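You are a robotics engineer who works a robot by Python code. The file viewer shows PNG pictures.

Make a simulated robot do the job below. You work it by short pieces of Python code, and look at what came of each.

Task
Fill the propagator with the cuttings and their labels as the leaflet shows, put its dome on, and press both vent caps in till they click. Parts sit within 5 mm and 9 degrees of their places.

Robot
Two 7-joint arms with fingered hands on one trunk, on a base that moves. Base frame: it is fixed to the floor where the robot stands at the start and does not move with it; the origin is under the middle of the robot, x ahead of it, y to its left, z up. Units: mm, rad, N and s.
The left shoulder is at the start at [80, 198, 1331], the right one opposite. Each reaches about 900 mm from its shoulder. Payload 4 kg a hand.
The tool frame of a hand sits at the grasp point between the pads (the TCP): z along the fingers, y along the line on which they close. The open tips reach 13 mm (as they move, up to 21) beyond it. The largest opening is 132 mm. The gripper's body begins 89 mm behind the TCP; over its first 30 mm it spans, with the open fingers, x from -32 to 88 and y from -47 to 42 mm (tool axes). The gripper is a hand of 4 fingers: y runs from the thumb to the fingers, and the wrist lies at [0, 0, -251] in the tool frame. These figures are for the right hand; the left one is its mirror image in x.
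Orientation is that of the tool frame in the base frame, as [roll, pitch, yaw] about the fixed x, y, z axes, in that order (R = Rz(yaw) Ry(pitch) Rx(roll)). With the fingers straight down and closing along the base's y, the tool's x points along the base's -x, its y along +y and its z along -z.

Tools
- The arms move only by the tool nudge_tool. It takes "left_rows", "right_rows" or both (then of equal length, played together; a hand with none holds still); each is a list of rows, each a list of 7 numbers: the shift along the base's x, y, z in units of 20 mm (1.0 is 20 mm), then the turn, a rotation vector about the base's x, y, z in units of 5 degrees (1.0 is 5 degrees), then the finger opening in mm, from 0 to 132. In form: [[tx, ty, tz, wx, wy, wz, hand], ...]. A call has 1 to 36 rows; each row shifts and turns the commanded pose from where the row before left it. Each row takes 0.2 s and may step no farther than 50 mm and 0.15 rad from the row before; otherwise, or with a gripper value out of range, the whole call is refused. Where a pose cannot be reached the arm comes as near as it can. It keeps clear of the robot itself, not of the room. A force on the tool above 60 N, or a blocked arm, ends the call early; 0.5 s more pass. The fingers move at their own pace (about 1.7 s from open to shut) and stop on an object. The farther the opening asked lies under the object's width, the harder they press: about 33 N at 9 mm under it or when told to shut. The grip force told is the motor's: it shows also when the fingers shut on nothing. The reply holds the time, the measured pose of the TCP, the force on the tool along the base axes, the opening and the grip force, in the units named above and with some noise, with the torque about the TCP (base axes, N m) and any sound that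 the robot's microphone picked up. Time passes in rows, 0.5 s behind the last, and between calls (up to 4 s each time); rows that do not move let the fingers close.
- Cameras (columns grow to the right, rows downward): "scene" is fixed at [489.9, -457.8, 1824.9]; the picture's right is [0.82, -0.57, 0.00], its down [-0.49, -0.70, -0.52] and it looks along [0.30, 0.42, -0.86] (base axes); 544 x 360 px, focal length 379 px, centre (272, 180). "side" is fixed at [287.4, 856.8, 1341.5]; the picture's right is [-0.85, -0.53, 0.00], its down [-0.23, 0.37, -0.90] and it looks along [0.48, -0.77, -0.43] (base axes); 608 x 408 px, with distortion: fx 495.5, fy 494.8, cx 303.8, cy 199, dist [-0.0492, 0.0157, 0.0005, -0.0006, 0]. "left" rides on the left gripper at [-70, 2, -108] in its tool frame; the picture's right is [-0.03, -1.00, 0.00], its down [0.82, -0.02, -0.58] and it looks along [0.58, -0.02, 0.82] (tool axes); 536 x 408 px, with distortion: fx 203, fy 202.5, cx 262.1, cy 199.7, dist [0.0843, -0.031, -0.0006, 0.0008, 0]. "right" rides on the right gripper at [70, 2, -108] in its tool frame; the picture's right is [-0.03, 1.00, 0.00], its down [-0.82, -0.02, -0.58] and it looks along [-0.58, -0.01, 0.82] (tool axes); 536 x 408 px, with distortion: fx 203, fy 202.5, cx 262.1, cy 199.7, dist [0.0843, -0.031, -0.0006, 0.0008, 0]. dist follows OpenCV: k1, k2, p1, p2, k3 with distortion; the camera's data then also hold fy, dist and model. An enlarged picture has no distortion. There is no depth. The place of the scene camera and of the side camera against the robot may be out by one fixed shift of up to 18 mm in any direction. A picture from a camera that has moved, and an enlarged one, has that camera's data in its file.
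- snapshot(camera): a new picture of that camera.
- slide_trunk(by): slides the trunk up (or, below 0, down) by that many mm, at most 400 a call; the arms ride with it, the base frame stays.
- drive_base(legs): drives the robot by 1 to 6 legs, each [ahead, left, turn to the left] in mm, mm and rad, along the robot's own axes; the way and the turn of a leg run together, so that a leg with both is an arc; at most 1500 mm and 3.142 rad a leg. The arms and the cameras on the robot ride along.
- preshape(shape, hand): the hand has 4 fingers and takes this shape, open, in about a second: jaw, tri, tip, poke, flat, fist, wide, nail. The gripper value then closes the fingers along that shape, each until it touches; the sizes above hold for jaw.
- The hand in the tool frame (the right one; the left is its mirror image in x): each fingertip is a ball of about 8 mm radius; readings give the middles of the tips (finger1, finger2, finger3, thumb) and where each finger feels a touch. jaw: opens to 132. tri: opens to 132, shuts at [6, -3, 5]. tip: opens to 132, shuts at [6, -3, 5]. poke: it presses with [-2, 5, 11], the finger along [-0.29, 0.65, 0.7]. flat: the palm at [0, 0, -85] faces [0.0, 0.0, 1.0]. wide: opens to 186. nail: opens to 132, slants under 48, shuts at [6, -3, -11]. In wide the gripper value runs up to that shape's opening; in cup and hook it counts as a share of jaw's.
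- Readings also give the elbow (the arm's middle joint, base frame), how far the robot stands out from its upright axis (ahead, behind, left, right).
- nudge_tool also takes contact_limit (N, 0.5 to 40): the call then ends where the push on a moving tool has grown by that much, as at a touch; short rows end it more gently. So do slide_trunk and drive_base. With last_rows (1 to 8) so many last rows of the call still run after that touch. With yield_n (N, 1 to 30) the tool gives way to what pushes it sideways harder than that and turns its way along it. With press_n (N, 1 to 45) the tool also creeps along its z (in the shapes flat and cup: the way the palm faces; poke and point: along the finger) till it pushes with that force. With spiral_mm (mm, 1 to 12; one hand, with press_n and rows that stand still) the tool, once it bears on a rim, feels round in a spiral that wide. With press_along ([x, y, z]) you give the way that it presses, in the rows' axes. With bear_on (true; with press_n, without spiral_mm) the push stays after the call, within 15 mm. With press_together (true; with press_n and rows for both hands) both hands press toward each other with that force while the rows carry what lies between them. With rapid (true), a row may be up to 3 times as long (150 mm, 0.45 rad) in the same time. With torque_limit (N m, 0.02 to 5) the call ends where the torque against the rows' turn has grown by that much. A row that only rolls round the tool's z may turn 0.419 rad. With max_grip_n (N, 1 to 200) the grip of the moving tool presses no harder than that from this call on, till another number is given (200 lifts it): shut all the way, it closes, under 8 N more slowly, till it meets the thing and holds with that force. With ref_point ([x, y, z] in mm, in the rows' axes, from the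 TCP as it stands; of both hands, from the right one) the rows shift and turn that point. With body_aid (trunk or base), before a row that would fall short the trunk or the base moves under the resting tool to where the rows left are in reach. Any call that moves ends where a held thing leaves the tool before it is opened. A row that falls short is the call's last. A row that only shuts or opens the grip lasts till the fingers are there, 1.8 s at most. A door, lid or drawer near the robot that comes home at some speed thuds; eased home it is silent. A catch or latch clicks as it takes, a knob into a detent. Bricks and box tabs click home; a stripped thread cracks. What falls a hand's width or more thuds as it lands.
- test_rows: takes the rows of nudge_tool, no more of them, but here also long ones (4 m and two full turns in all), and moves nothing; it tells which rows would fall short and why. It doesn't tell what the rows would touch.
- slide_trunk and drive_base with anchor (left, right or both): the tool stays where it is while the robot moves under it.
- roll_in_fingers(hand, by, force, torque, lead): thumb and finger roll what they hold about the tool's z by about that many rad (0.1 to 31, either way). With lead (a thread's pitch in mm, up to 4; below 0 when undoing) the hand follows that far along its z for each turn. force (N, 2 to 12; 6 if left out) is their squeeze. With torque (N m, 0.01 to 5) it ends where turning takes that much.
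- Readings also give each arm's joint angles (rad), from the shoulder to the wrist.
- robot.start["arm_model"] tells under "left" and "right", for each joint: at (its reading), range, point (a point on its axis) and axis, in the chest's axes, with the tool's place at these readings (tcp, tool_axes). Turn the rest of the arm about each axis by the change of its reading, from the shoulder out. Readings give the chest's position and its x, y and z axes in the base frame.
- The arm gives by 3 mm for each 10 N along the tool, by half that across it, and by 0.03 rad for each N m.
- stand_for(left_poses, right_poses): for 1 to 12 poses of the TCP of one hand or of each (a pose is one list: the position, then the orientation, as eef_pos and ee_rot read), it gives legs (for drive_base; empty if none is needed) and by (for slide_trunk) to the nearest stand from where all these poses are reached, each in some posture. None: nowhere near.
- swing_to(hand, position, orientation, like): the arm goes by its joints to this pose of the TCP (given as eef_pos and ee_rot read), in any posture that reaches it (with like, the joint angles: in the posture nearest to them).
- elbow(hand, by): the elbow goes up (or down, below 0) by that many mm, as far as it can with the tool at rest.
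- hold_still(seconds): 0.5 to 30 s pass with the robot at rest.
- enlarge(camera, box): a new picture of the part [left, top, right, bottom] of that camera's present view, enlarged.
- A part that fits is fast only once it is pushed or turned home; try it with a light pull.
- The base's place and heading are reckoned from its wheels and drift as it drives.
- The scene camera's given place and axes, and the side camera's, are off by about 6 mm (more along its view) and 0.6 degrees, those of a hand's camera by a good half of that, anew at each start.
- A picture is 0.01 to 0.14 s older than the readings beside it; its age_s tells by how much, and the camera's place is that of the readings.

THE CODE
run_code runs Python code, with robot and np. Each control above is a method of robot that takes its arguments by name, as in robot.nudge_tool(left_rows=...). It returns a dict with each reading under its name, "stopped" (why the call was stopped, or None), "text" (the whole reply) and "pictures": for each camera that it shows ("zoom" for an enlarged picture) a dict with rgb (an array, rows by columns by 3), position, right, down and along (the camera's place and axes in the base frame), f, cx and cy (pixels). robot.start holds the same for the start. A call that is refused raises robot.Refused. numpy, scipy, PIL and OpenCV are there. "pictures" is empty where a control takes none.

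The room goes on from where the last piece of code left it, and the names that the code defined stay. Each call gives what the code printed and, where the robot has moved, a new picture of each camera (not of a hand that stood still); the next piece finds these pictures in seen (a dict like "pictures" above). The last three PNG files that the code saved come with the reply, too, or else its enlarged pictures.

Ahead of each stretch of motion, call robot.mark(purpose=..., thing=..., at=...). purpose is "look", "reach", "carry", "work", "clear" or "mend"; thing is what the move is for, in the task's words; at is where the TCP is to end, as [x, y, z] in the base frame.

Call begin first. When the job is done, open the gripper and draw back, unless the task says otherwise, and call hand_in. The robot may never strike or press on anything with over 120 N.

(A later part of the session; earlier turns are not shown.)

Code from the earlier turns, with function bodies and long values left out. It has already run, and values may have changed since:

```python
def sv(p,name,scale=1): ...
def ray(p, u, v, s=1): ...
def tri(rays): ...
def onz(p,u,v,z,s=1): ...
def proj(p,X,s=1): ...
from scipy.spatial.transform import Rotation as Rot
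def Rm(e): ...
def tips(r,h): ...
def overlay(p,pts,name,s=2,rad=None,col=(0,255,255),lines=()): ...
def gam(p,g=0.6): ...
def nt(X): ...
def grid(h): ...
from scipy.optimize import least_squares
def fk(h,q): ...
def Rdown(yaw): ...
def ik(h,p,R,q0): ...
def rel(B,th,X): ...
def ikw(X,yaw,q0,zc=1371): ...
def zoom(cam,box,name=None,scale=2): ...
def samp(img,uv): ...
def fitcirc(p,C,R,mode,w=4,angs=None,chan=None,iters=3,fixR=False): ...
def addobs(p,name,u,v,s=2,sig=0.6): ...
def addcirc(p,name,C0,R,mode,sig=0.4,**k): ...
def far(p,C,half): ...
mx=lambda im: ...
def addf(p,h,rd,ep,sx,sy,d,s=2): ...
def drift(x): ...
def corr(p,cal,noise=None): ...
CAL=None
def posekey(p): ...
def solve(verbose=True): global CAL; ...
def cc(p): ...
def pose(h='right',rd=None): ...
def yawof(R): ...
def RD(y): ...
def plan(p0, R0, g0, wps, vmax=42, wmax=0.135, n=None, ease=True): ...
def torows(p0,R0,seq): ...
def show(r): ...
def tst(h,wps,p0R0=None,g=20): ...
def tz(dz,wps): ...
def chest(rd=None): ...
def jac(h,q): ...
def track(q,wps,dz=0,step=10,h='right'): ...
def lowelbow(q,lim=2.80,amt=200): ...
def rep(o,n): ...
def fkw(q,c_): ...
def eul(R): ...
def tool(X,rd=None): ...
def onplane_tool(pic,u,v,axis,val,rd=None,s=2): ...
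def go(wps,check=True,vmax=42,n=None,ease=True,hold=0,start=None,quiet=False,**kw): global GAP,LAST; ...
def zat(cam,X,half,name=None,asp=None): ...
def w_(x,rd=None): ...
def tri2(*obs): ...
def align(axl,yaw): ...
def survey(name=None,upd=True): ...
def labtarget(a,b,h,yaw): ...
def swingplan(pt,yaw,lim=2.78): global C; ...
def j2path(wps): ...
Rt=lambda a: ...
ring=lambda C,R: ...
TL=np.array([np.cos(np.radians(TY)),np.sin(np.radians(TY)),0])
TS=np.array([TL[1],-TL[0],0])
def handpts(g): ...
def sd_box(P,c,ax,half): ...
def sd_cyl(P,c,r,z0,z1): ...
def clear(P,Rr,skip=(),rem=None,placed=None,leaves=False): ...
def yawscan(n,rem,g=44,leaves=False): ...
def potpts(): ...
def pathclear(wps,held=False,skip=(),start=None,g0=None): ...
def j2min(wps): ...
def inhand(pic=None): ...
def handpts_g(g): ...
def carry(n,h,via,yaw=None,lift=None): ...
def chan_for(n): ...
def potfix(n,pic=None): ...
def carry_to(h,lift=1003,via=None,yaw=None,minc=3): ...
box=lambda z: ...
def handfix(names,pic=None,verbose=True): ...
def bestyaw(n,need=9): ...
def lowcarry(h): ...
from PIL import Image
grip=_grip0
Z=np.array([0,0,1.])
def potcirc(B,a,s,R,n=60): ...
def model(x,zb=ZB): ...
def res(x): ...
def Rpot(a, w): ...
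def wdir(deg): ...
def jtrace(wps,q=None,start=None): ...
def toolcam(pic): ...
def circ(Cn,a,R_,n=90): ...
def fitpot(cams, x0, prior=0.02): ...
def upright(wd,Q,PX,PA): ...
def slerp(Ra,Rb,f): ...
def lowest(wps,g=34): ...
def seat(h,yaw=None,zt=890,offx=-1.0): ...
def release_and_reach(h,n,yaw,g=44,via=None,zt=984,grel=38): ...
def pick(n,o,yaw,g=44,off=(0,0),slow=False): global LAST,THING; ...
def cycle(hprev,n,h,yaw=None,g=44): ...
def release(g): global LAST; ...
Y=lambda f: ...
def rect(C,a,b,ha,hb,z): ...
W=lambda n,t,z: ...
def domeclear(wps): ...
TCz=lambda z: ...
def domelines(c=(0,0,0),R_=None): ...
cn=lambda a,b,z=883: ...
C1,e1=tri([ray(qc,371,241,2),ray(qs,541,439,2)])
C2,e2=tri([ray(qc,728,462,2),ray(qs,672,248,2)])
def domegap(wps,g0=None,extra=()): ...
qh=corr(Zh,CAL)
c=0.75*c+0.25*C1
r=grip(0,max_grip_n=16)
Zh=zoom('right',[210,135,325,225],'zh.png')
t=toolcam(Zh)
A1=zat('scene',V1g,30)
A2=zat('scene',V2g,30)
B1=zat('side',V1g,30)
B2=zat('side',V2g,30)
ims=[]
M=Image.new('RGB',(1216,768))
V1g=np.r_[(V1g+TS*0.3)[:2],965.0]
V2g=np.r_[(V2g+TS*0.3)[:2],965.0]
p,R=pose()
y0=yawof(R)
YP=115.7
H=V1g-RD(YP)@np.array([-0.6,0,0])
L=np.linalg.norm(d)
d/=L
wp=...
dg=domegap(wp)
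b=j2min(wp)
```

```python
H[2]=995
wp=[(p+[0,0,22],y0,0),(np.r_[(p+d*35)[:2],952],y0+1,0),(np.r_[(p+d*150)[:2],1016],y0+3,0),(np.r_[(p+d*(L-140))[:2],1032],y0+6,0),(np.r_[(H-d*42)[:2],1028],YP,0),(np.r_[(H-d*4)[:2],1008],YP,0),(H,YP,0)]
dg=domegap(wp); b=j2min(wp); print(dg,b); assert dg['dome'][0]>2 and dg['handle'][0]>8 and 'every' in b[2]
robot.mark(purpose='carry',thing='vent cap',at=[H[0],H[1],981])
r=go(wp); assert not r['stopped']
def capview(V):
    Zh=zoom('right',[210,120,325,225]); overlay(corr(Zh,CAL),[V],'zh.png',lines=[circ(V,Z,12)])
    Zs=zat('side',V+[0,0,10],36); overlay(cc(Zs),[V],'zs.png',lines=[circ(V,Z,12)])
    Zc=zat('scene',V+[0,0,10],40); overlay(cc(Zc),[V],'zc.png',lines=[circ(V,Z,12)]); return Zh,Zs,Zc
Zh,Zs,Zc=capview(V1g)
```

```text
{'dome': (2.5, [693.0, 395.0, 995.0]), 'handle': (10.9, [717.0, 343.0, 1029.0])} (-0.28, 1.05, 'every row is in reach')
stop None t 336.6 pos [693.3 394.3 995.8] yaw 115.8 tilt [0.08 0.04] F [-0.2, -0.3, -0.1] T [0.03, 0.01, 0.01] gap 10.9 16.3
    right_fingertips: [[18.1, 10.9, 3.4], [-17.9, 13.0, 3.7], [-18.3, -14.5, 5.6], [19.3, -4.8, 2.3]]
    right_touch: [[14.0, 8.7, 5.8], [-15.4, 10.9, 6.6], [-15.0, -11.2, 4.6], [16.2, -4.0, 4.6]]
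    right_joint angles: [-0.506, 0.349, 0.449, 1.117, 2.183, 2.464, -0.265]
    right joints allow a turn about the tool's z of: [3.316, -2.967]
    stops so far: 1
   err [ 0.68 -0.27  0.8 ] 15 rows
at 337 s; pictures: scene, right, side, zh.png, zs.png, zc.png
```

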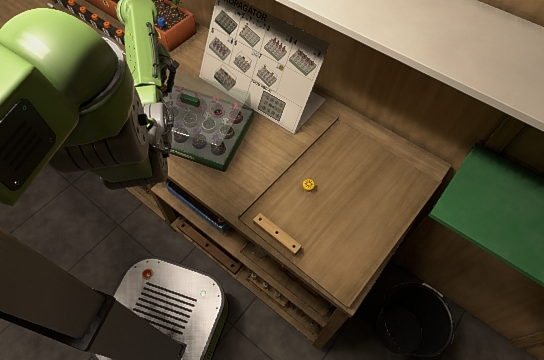

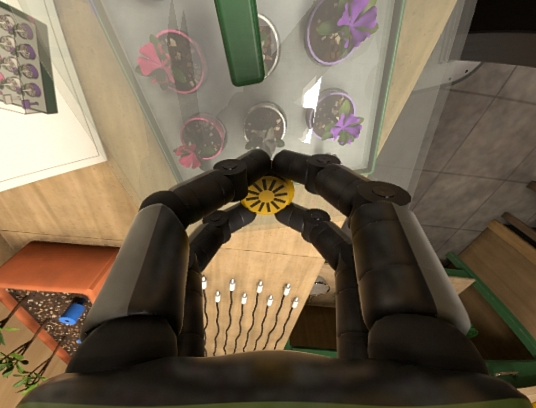

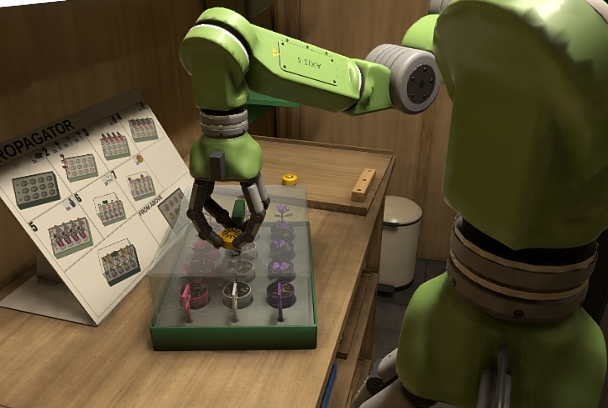

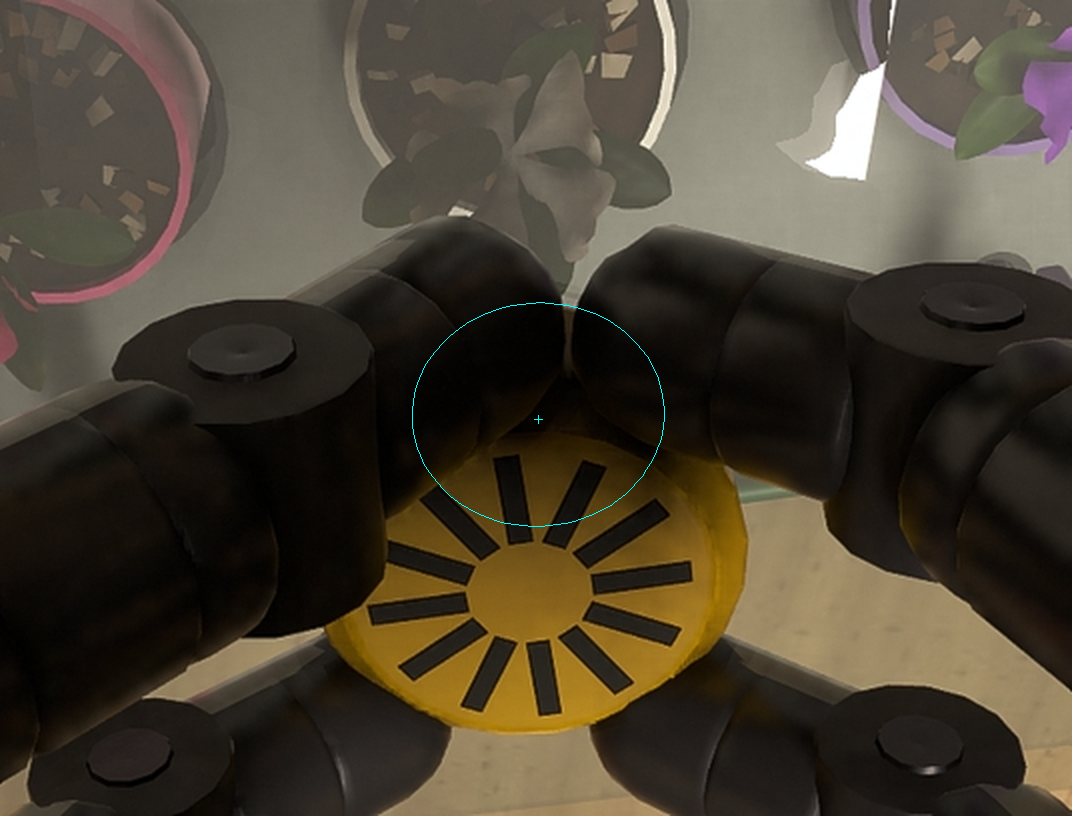

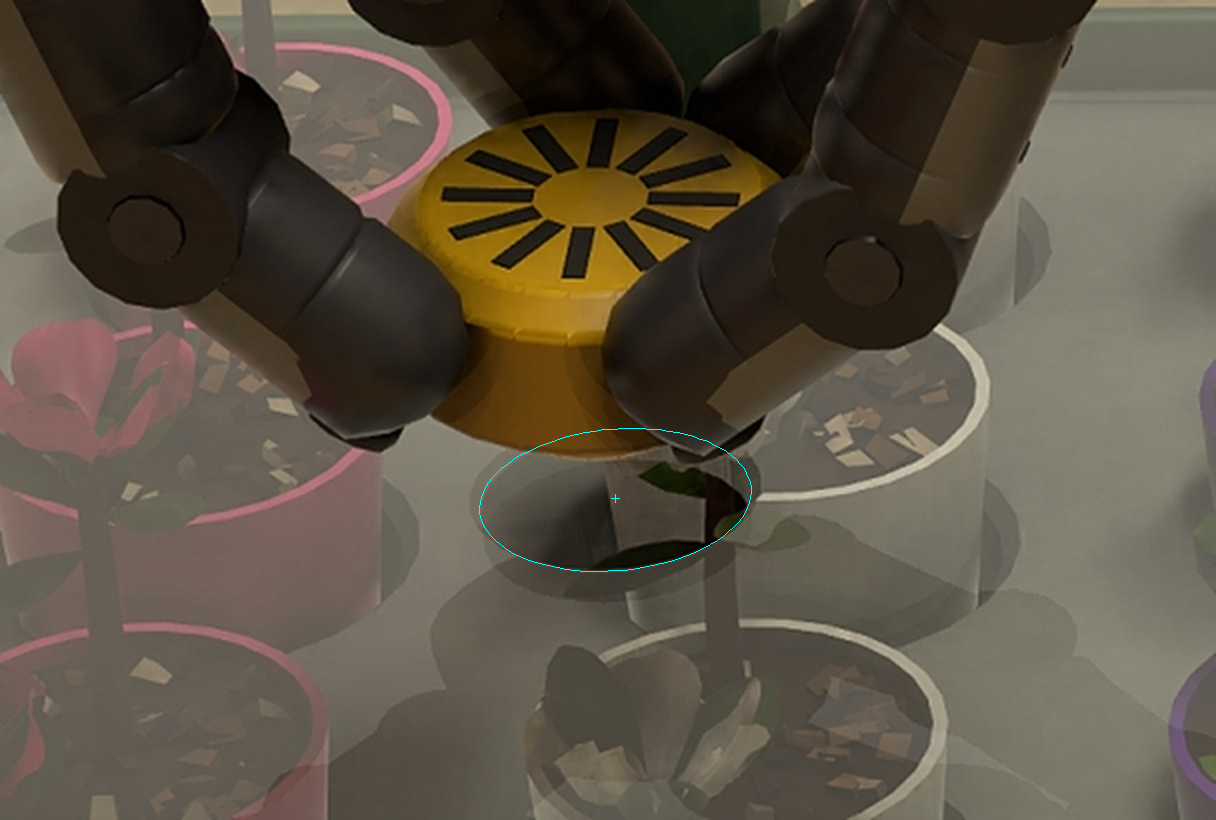

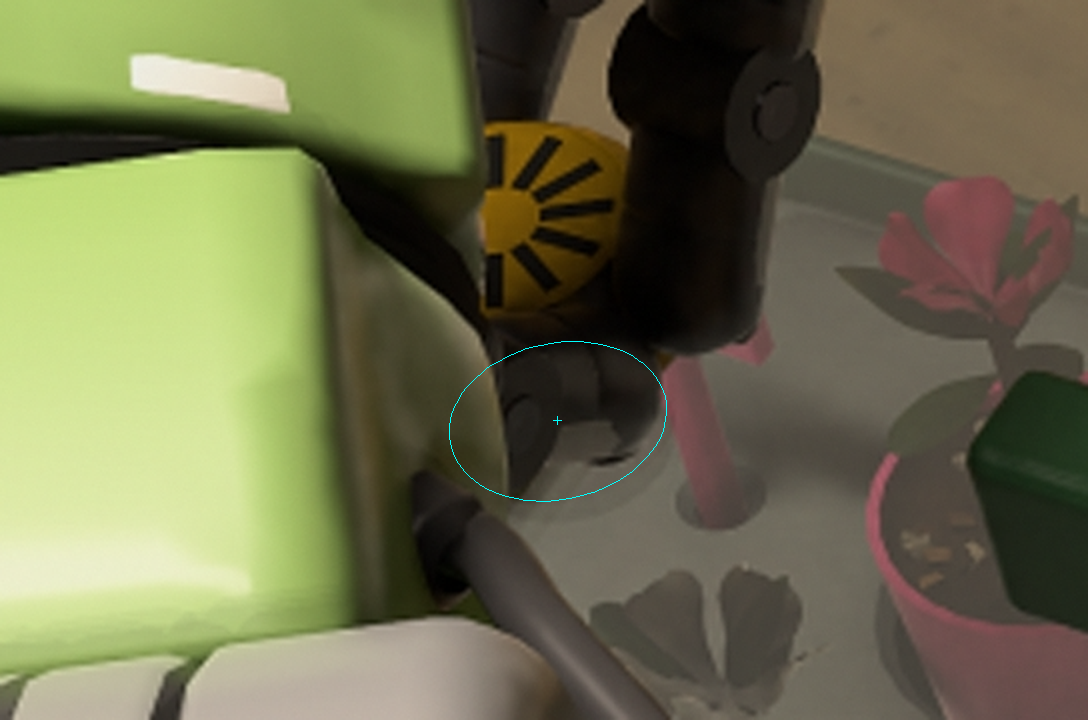

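```python
def fitcap(obs,x0):
    ax=lambda x: np.array([x[3],x[4],np.sqrt(1-x[3]**2-x[4]**2)])
    def res(x):
        a=ax(x); o=[]
        for q,pts,Rk,wt,dx in obs:
            for u,v in pts:
                oo,dd=ray(q,u,v,2); oo=oo+(x[5:8] if dx else 0); X=oo+dd*((x[:3]-oo)@a)/(dd@a); o.append(wt*(np.linalg.norm(X-x[:3])-Rk))
        return np.r_[o,0.05*x[5:8]]
    s=least_squares(res,np.r_[x0,0,0,0,0,0],x_scale=[1,1,1,.02,.02,1,1,1]); return s.x[:3],ax(s.x),s.x[5:],np.abs(s.fun).max()
qh=corr(Zh,CAL); qs=cc(Zs); qc=cc(Zc)
ho=[(508,457),(595,464),(665,507),(691,572),(675,637),(625,688),(549,715),(472,708),(404,673),(370,615)]
so=[(607,120),(678,131),(727,160),(739,199),(574,277),(501,265),(452,233),(442,193),(471,156),(533,127)]
co=[(554,139),(597,164),(613,205),(595,249),(552,287),(494,308)]
p,R=pose()
Cc,ac,dh,e=fitcap([(qs,so,12.87,1,False),(qc,co,12.87,0.7,False),(qh,ho,12.87,1,True),(qs,[(591,197)],0,1,False),(qh,[(531,593)],0,1,True)],p)
print(Cc,ac,dh,e,'tilt',np.degrees(np.arccos(ac[2]))); print('tool',tool(Cc-dh),R.T@ac); print('plug bottom',Cc-20.3*ac,'vent',V1g)
```

```text
[692.87 395.1  995.69] [-0.05  0.02  1.  ] [-1.13  0.41 -0.03] 0.16273538356014255 tilt 3.3111104789921386
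tool [[-0.04 -0.8   0.08]] [-0.04  0.04 -1.  ]
plug bottom [693.96 394.67 975.42] vent [692.36 395.11 965.  ]
at 337 s; pictures: none, as the robot has not moved
```

```python
def lowercap(V,Cc,ac,frac=0.6):
    p,R=pose(); w=np.cross(ac,Z)*frac; dR=Rot.from_rotvec(w).as_matrix(); Rn=dR@R; Bp=Cc-20.3*ac
    tgt=lambda z: np.r_[V[:2],z]+dR@(p-Bp)
    r=go([(tgt(V[2]+4),Rn,0),(tgt(V[2]-7),Rn,0)],vmax=3,ease=False,contact_limit=4)
    print('plug bottom z',(pose()[0]-dR@(p-Bp))); return r
robot.mark(purpose='carry',thing='vent cap',at=[V1g[0],V1g[1],981])
r=lowercap(V1g,Cc,ac)
Zh,Zs,Zc=capview(V1g)
```

```text
stop stopped in row 6 (right hand): the force on the tool changed by as much as was asked; the commanded pose now lies on the row's line, as far along as the tool got t 338.4 pos [693.7 395.1 982.5] yaw 116.0 tilt [-2.    0.62] F [-0.6, -0.1, 0.6] T [-0.01, 0.01, 0.02] gap 11.0 16.4
    right_fingertips: [[18.1, 10.9, 3.4], [-17.9, 13.0, 3.7], [-18.3, -14.5, 5.6], [19.3, -3.9, 1.6]]
    right_touch: [[13.8, 9.6, 6.2], [-16.0, 10.7, 6.5], [-14.8, -10.8, 5.1], [15.7, -3.4, 4.4]]
    right_joint angles: [-0.489, 0.365, 0.401, 1.117, 2.264, 2.41, -0.23]
    right joints allow a turn about the tool's z of: [3.316, -2.967]
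    stops so far: 1
    stopped in row 6 (right hand): the force on the tool changed by as much as was asked; the commanded pose now lies on the row's line, as far along as the tool got
   err [1.35 0.62 4.12] 6 rows
plug bottom z [693.7  395.73 962.12]
at 338 s; pictures: scene, right, side, zh.png, zs.png, zc.png
```

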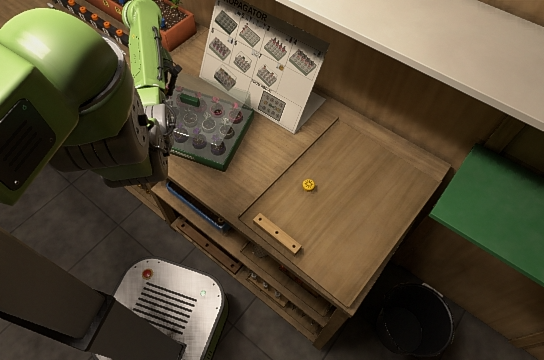

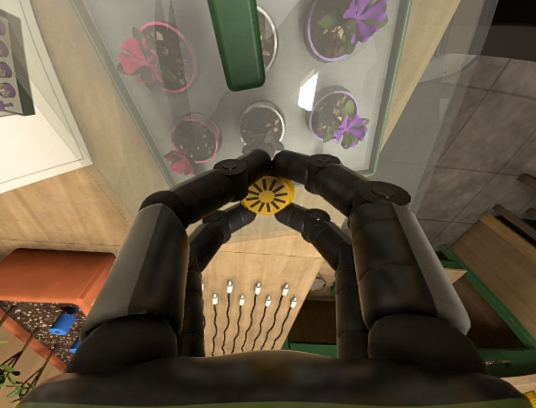

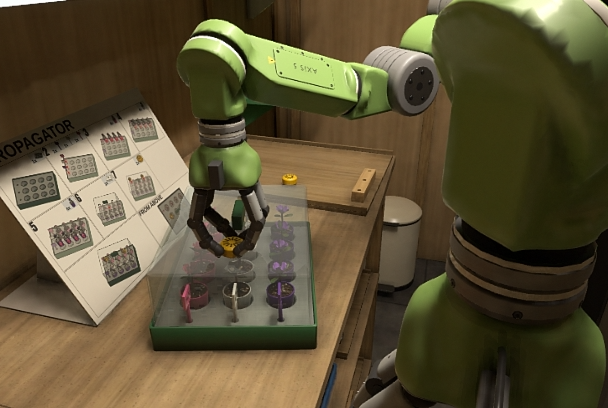

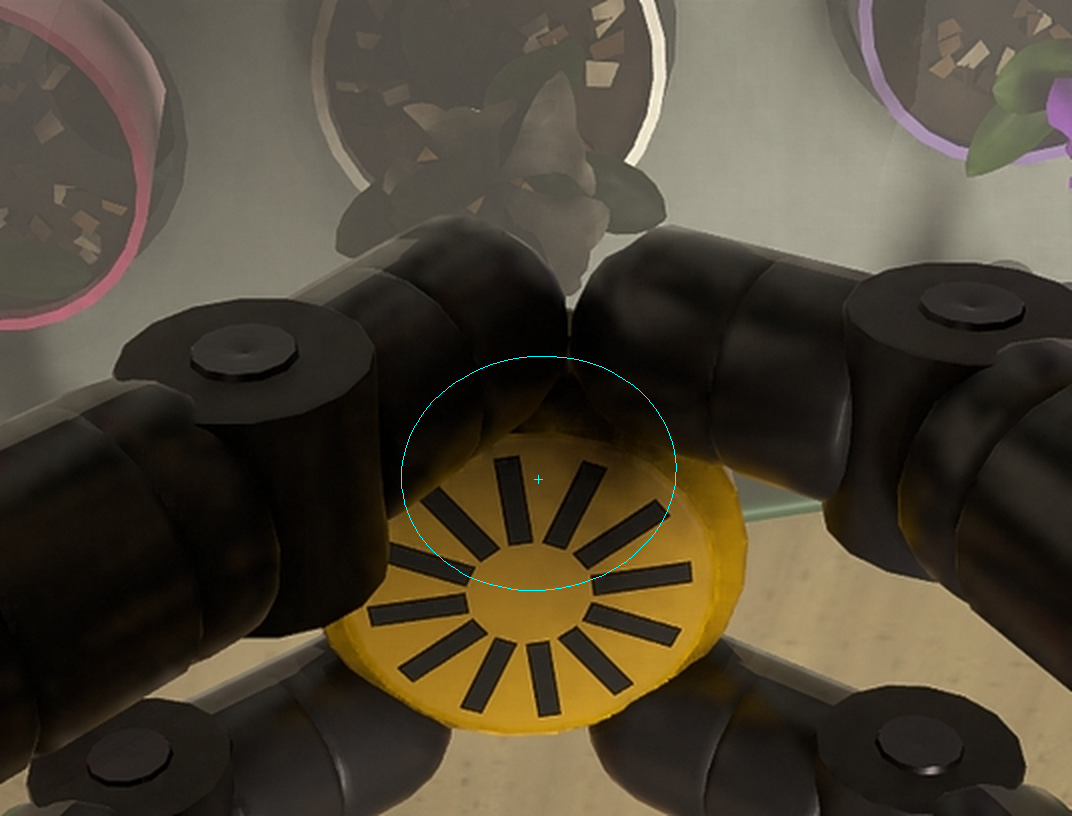

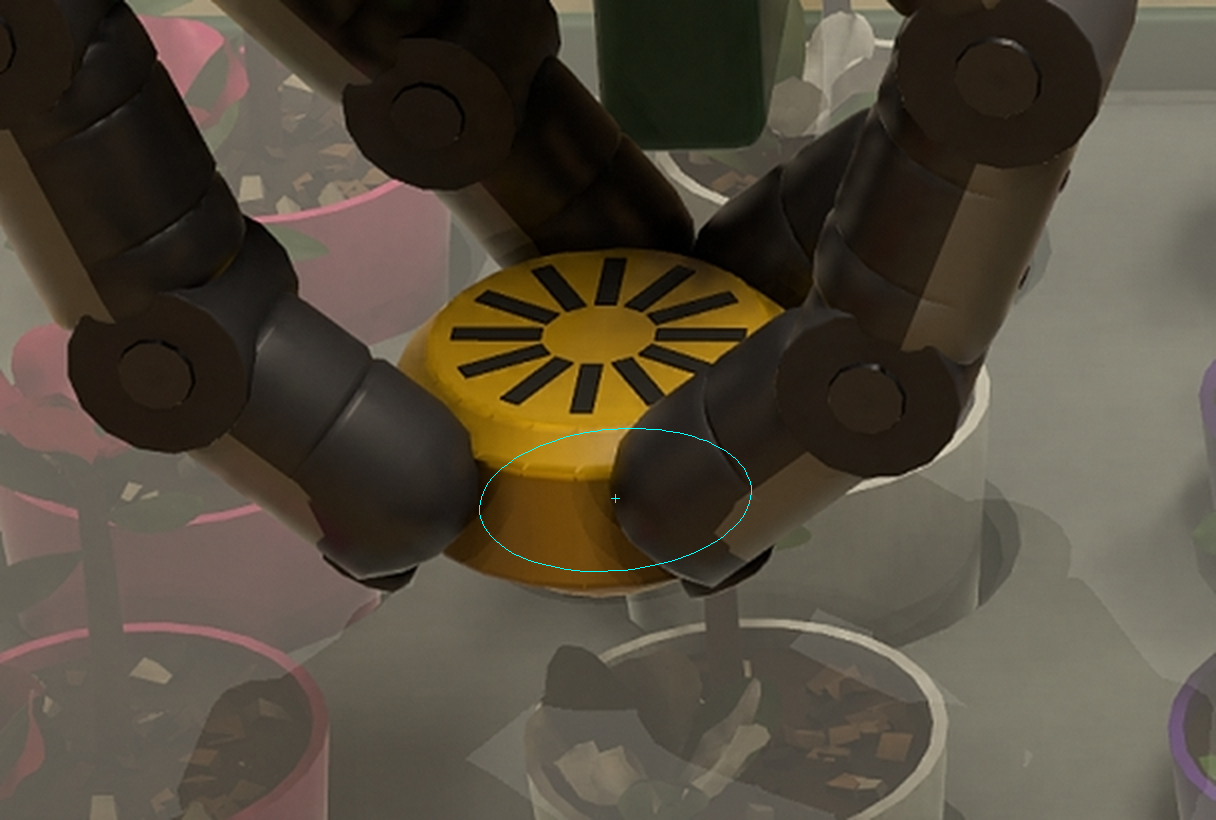

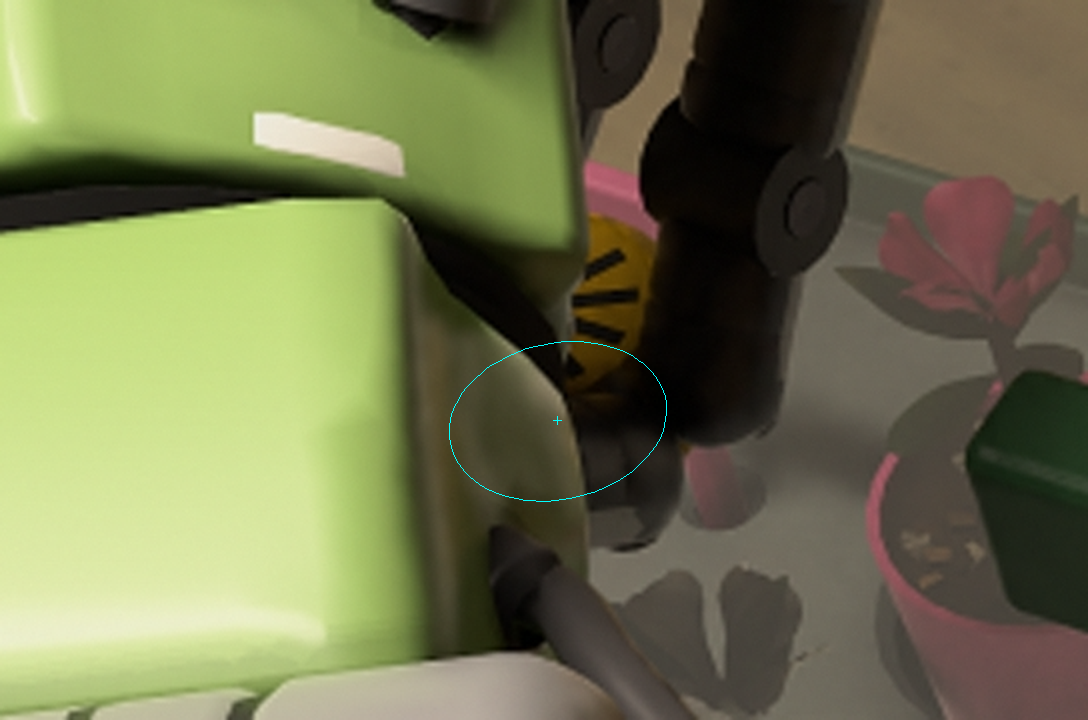

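```python
robot.mark(purpose='work',thing='vent cap',at=[V1g[0],V1g[1],979])
r=robot.nudge_tool(right_rows=[[0,0,0,0,0,0,0]]*7,press_n=20,press_along=[0,0,-1],max_grip_n=24); LAST=r; show(r)
Zh,Zs,Zc=capview(V1g)
```

```text
stop None t 340.0 pos [693.  394.9 980.4] yaw 115.9 tilt [-1.99  1.01] F [0.1, -4.5, 20.8] T [-0.08, 0.16, 0.06] gap 10.9 24.0
    right_mean force: [-0.49, -3.43, 16.22]
    right_fingertips: [[18.1, 10.9, 3.4], [-17.9, 13.0, 3.7], [-18.5, -14.0, 3.3], [19.3, -3.9, 1.6]]
    right_touch: [[13.9, 8.8, 8.3], [-14.6, 10.8, 8.2], [-14.6, -10.7, 6.7], [16.9, -2.9, 6.6]]
    right_joint angles: [-0.487, 0.374, 0.384, 1.114, 2.285, 2.384, -0.213]
    right joints allow a turn about the tool's z of: [3.142, -2.967]
    heard: snap
    stops so far: 1
at 340 s; pictures: scene, side, zh.png, zs.png, zc.png
```

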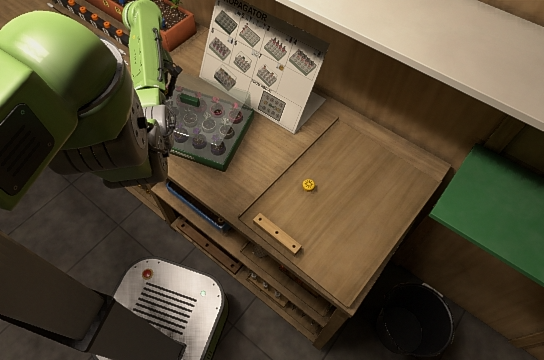

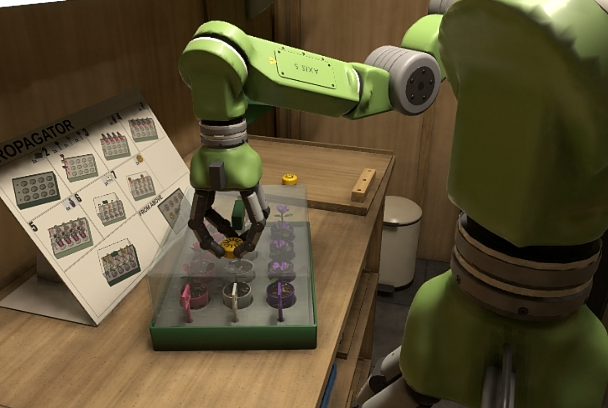

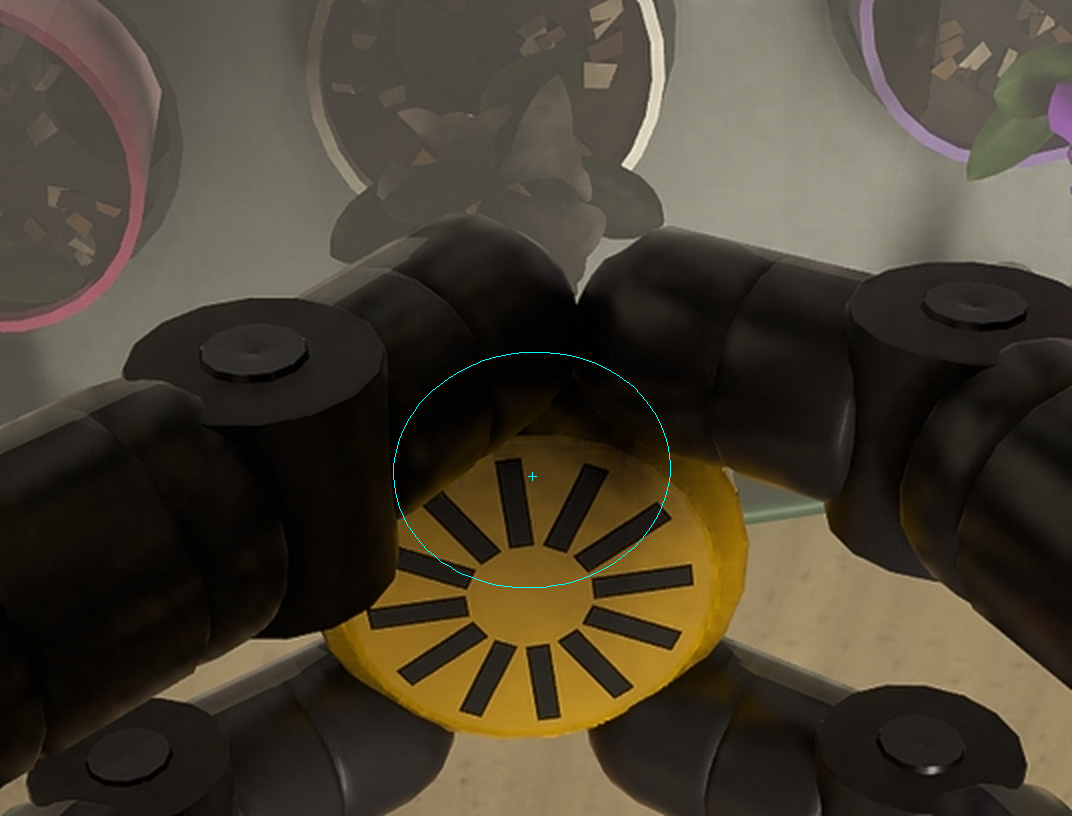

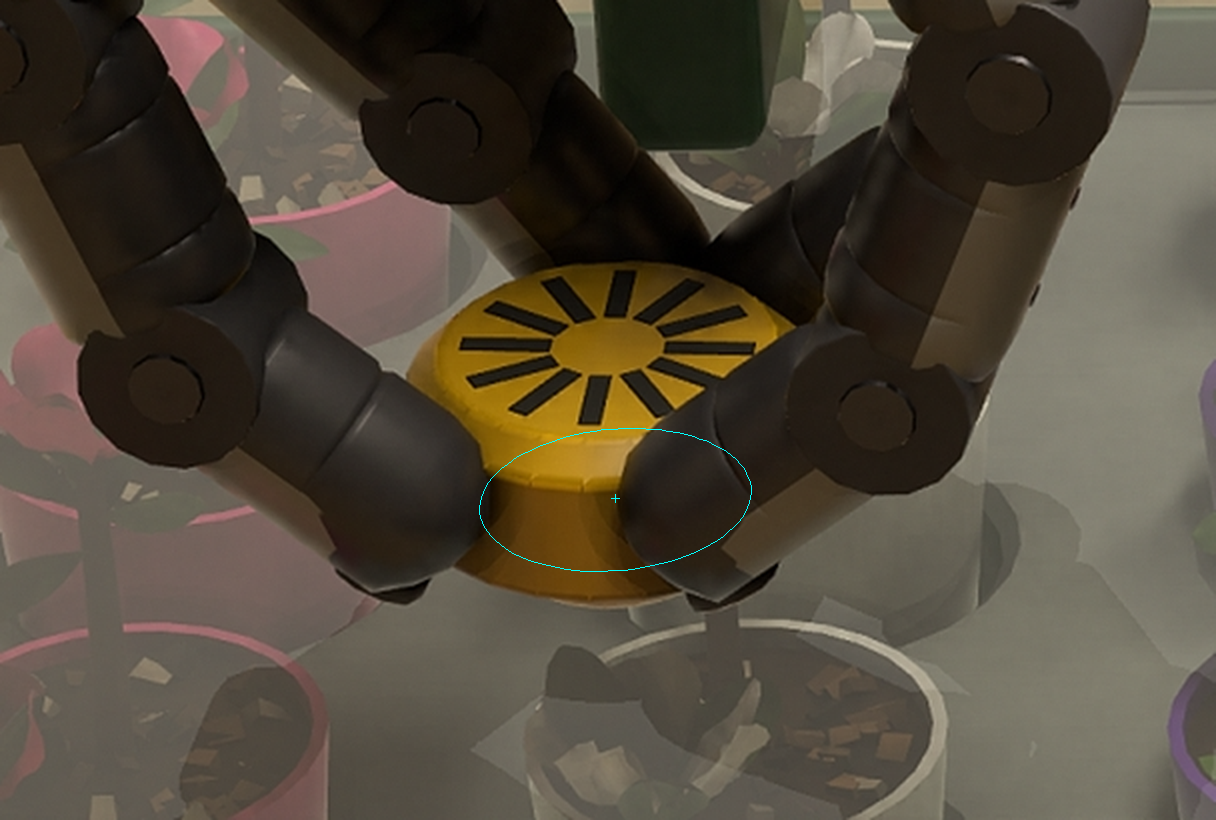

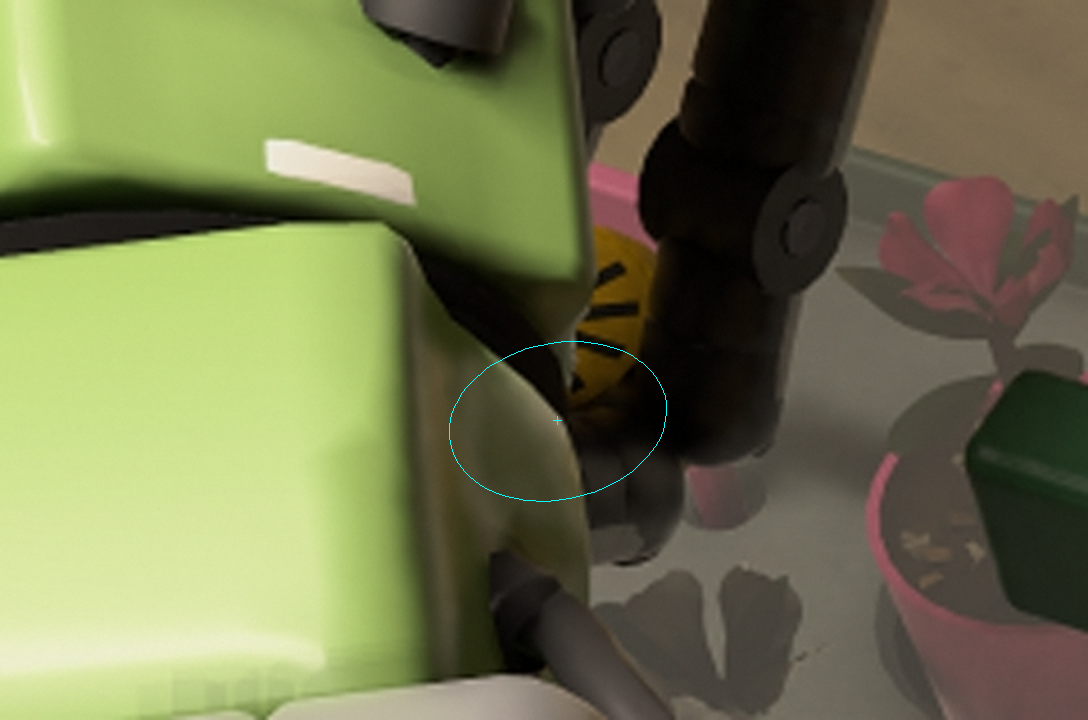

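```python
robot.mark(purpose='work',thing='vent cap',at=[V1g[0],V1g[1],982])
r=robot.nudge_tool(right_rows=[[0,0,0,0,0,0,0]]*6,press_n=1.8,press_along=[0,0,1]); LAST=r; show(r)
Zs=zat('side',V1g+[0,0,10],36); overlay(cc(Zs),[V1g],'zs.png',lines=[circ(V1g,Z,12)])
```

```text
stop None t 341.4 pos [693.4 393.8 984.2] yaw 115.9 tilt [-2.25  1.01] F [-0.2, -0.4, -2.3] T [0.19, 0.18, -0.01] gap 10.8 23.6
    right_mean force: [-0.06, -0.84, 1.48]
    right_fingertips: [[18.1, 10.9, 3.4], [-17.9, 13.0, 3.7], [-17.9, -15.6, 4.0], [19.3, -3.9, 1.6]]
    right_touch: [[13.7, 8.8, 7.2], [-15.1, 11.0, 9.7], [-14.6, -12.1, 5.8], [17.4, -2.4, 7.0]]
    right_joint angles: [-0.485, 0.356, 0.412, 1.124, 2.262, 2.421, -0.239]
    right joints allow a turn about the tool's z of: [3.316, -2.967]
    stops so far: 1
at 341 s; pictures: scene, right, side, zs.png
```

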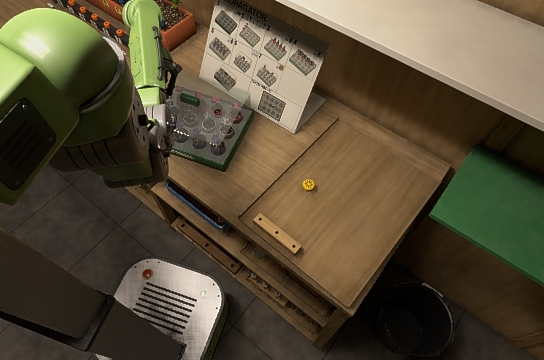

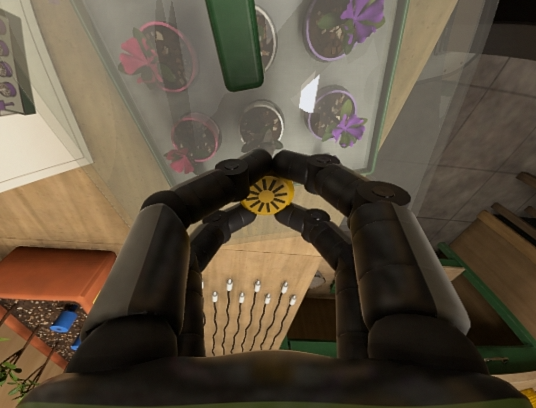

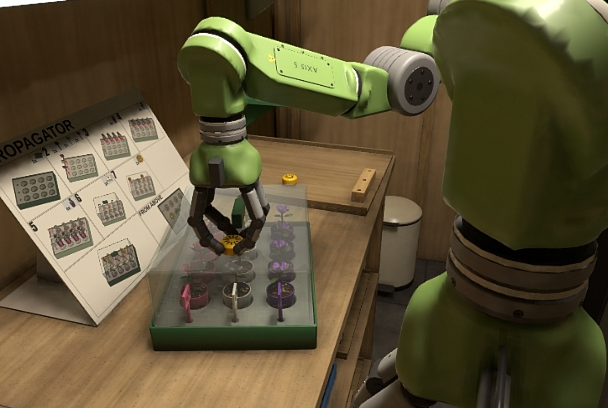

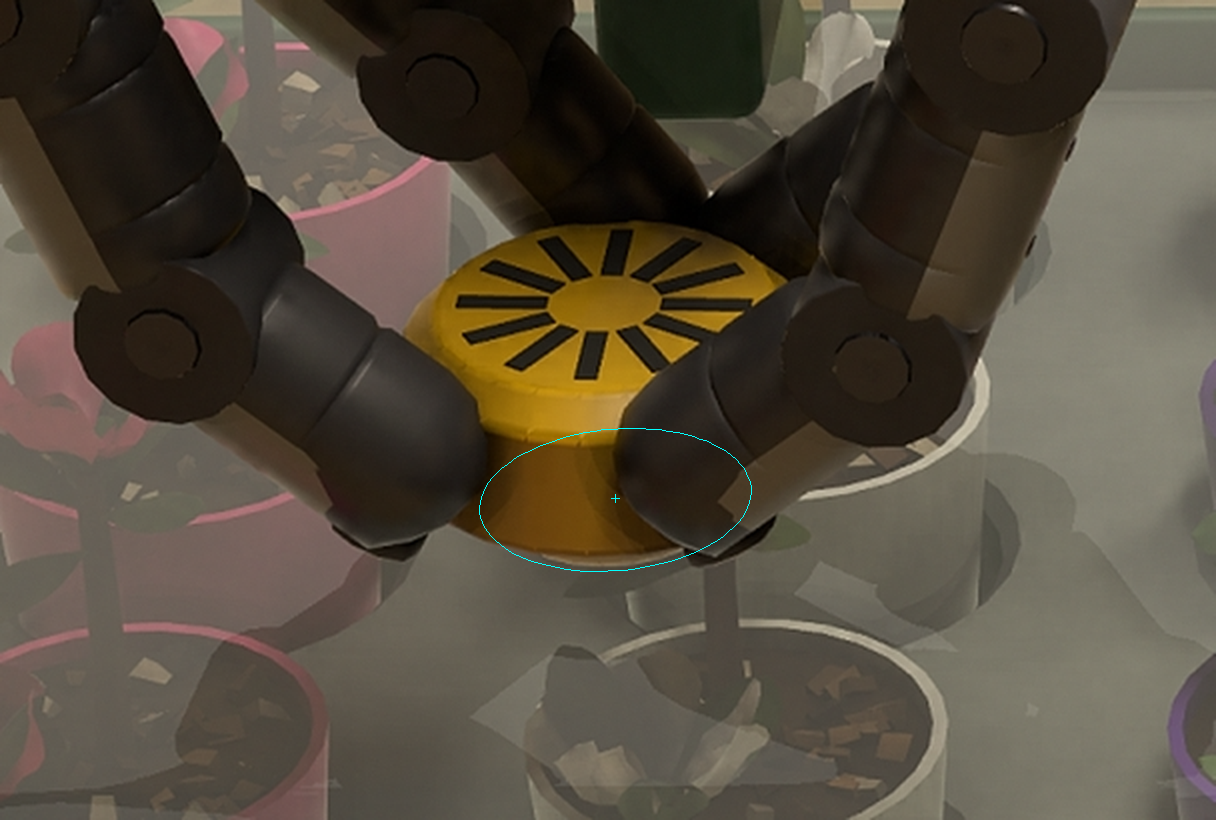

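```python
p,R=pose()
r=go([(p-[0,0,6],R,0)],vmax=3,ease=False,contact_limit=4)
p,R=pose(); c=C2; d=np.r_[(c-p)[:2],0]; d/=np.linalg.norm(d)
wp=[(p+[0,0,24],116,40),(p+d*42+[0,0,38],117,44),(np.r_[(p+d*150)[:2],1018],119,46),(np.r_[(p+d*290)[:2],1000],122,48),(np.r_[(c-d*45)[:2],940],124,48),([c[0],c[1],900],124,48)]
dg=domegap(wp,40); b=j2min(wp); print(dg,b); assert dg['handle'][0]>8 and 'every' in b[2]
robot.mark(purpose='clear',thing='vent cap',at=(p+[0,0,30]).tolist())
release(40)
robot.mark(purpose='reach',thing='vent cap',at=[c[0],c[1],869.5])
r=go(wp); assert not r['stopped']
Zh=zoom('right',[190,90,340,210]); qh=corr(Zh,CAL); overlay(qh,[C2],'zh.png',lines=[circ(C2,Z,12.9),circ(C2-[0,0,3.3],Z,17.8)])
Zs=zat('side',TCz(930),170,'zs.png')
B2=zat('side',V2g,30); overlay(cc(B2),[V2g],'zv.png',lines=[circ(V2g,Z,12.8)])
```

```text
stop None t 342.4 pos [692.9 395.9 979.8] yaw 116.0 tilt [-2.2  0.9] F [0.0, 0.5, 2.8] T [-0.03, 0.13, 0.0] gap 10.8 24.3
    right_fingertips: [[18.1, 10.9, 3.4], [-17.9, 13.0, 3.7], [-17.9, -15.6, 4.0], [19.3, -3.9, 1.6]]
    right_touch: [[13.9, 8.8, 6.6], [-15.2, 10.7, 9.4], [-14.7, -12.0, 4.3], [18.0, -2.8, 5.8]]
    right_joint angles: [-0.487, 0.367, 0.394, 1.117, 2.276, 2.398, -0.222]
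    right joints allow a turn about the tool's z of: [3.142, -2.967]
    stops so far: 1
   err [-0.5  2.1  1.6] 3 rows
{'dome': (5.8, [693.0, 396.0, 986.0]), 'handle': (13.4, [751.0, 269.0, 1018.0])} (-0.28, 1.36, 'every row is in reach')
stop None t 343.7 pos [691.9 394.8 979.1] yaw 116.0 tilt [-1.76  0.8 ] F [-1.3, 1.2, 0.4] T [0.01, -0.02, -0.02] gap 33.9 0.1
    right_mean force: [-0.52, -0.29, 3.17]
    right_fingertips: [[18.1, 16.5, 2.0], [-17.3, 16.5, 1.5], [-18.1, -16.8, 2.1], [18.8, -21.3, 2.7]]
    right_touch: [[13.2, 11.5, 2.0], [-14.1, 12.9, 2.2], [-14.0, -11.6, 2.1], -]
    right_joint angles: [-0.49, 0.365, 0.393, 1.117, 2.272, 2.395, -0.22]
    right joints allow a turn about the tool's z of: [3.142, -2.967]
    stops so far: 1
stop None t 344.3 pos [692.8 394.5 982. ] yaw 115.9 tilt [-1.74  0.88] F [-0.5, -1.5, 4.8] T [0.03, -0.16, -0.04] gap 44.1 0.1
    right_mean force: [-0.94, -0.68, 2.93]
    right_fingertips: [[18.2, 31.0, 5.8], [-18.4, 31.0, 6.7], [-18.8, -30.6, 6.3], [18.5, -30.2, 4.8]]
    right_touch: [-, -, [-14.5, -29.1, 14.5], [22.4, -32.1, 13.8]]
    right_joint angles: [-0.489, 0.363, 0.396, 1.119, 2.271, 2.396, -0.222]
    stops so far: 1
stop None t 344.8 pos [693.2 394.9 982.3] yaw 116.0 tilt [-1.66  0.85] F [-0.9, -0.6, 5.6] T [-0.1, -0.17, -0.06] gap 41.6 0.0
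    right_mean force: [-1.29, -0.56, 5.77]
    right_fingertips: [[17.1, 28.0, 4.8], [-18.3, 29.6, 5.4], [-18.4, -28.9, 5.7], [18.5, -30.2, 4.8]]
    right_touch: [-, -, -, [22.8, -33.3, 14.1]]
    right_joint angles: [-0.49, 0.365, 0.396, 1.119, 2.269, 2.398, -0.22]
    stops so far: 1
Traceback (most recent call last):
  File "code135", line 8, in <module>
    release(40)
    ~~~~~~~^^^^
  File "code107", line 8, in release
    assert ok(r),'not free'
           ~~^^^
AssertionError: not free
at 345 s; pictures: scene, right, side
```

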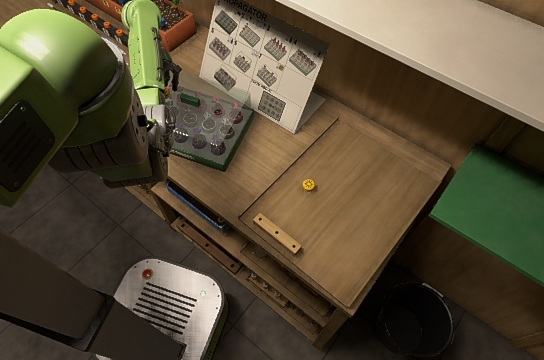

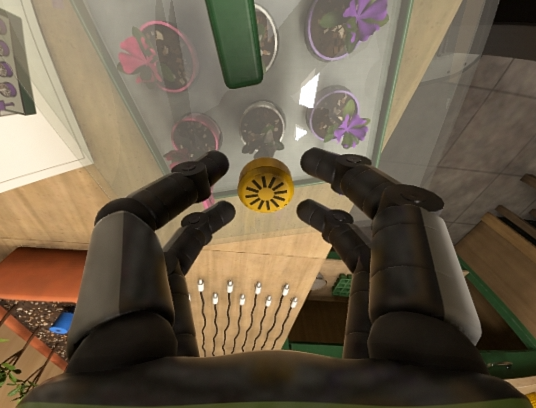

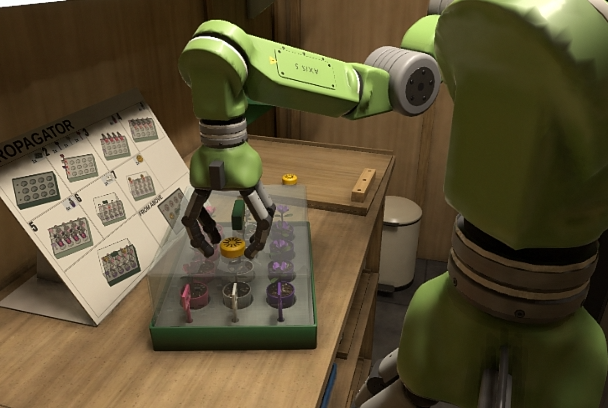

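```python
p,R=pose()
wp=[(p+[0,0,24],116,40),(np.r_[(p+d*42)[:2],1019],117,44),(np.r_[(p+d*150)[:2],1020],119,46),(np.r_[(p+d*290)[:2],1002],122,48),(np.r_[(c-d*45)[:2],942],124,48),([c[0],c[1],903],124,48)]
robot.mark(purpose='reach',thing='vent cap',at=[c[0],c[1],869.5])
r=go(wp); assert not r['stopped']
Zh=zoom('right',[190,90,340,210]); qh=corr(Zh,CAL); overlay(qh,[C2],'zh.png',lines=[circ(C2,Z,12.9),circ(C2-[0,0,3.3],Z,17.8)])
Zs=zat('side',TCz(930),170,'zs.png')
B2=zat('side',V2g,30); overlay(cc(B2),[V2g],'zv.png',lines=[circ(V2g,Z,12.8)])
```

```text
stop None t 349.2 pos [900.6 -62.4 900.6] yaw 124.1 tilt [-0.33 -0.08] F [-0.1, 0.2, 0.3] T [0.01, 0.06, 0.01] gap 46.1 0.1
    right_fingertips: [[18.5, 31.8, 4.9], [-18.0, 30.9, 4.7], [-17.8, -30.9, 5.6], [18.6, -30.6, 4.5]]
    right_joint angles: [0.632, -0.094, 0.702, 1.107, 2.405, 2.131, -1.325]
    right joints allow a turn about the tool's z of: [4.363, -1.745]
    stops so far: 1
   err [-1.79  0.12 -2.4 ] 15 rows
at 349 s; pictures: scene, right, side, zh.png, zs.png, zv.png
```

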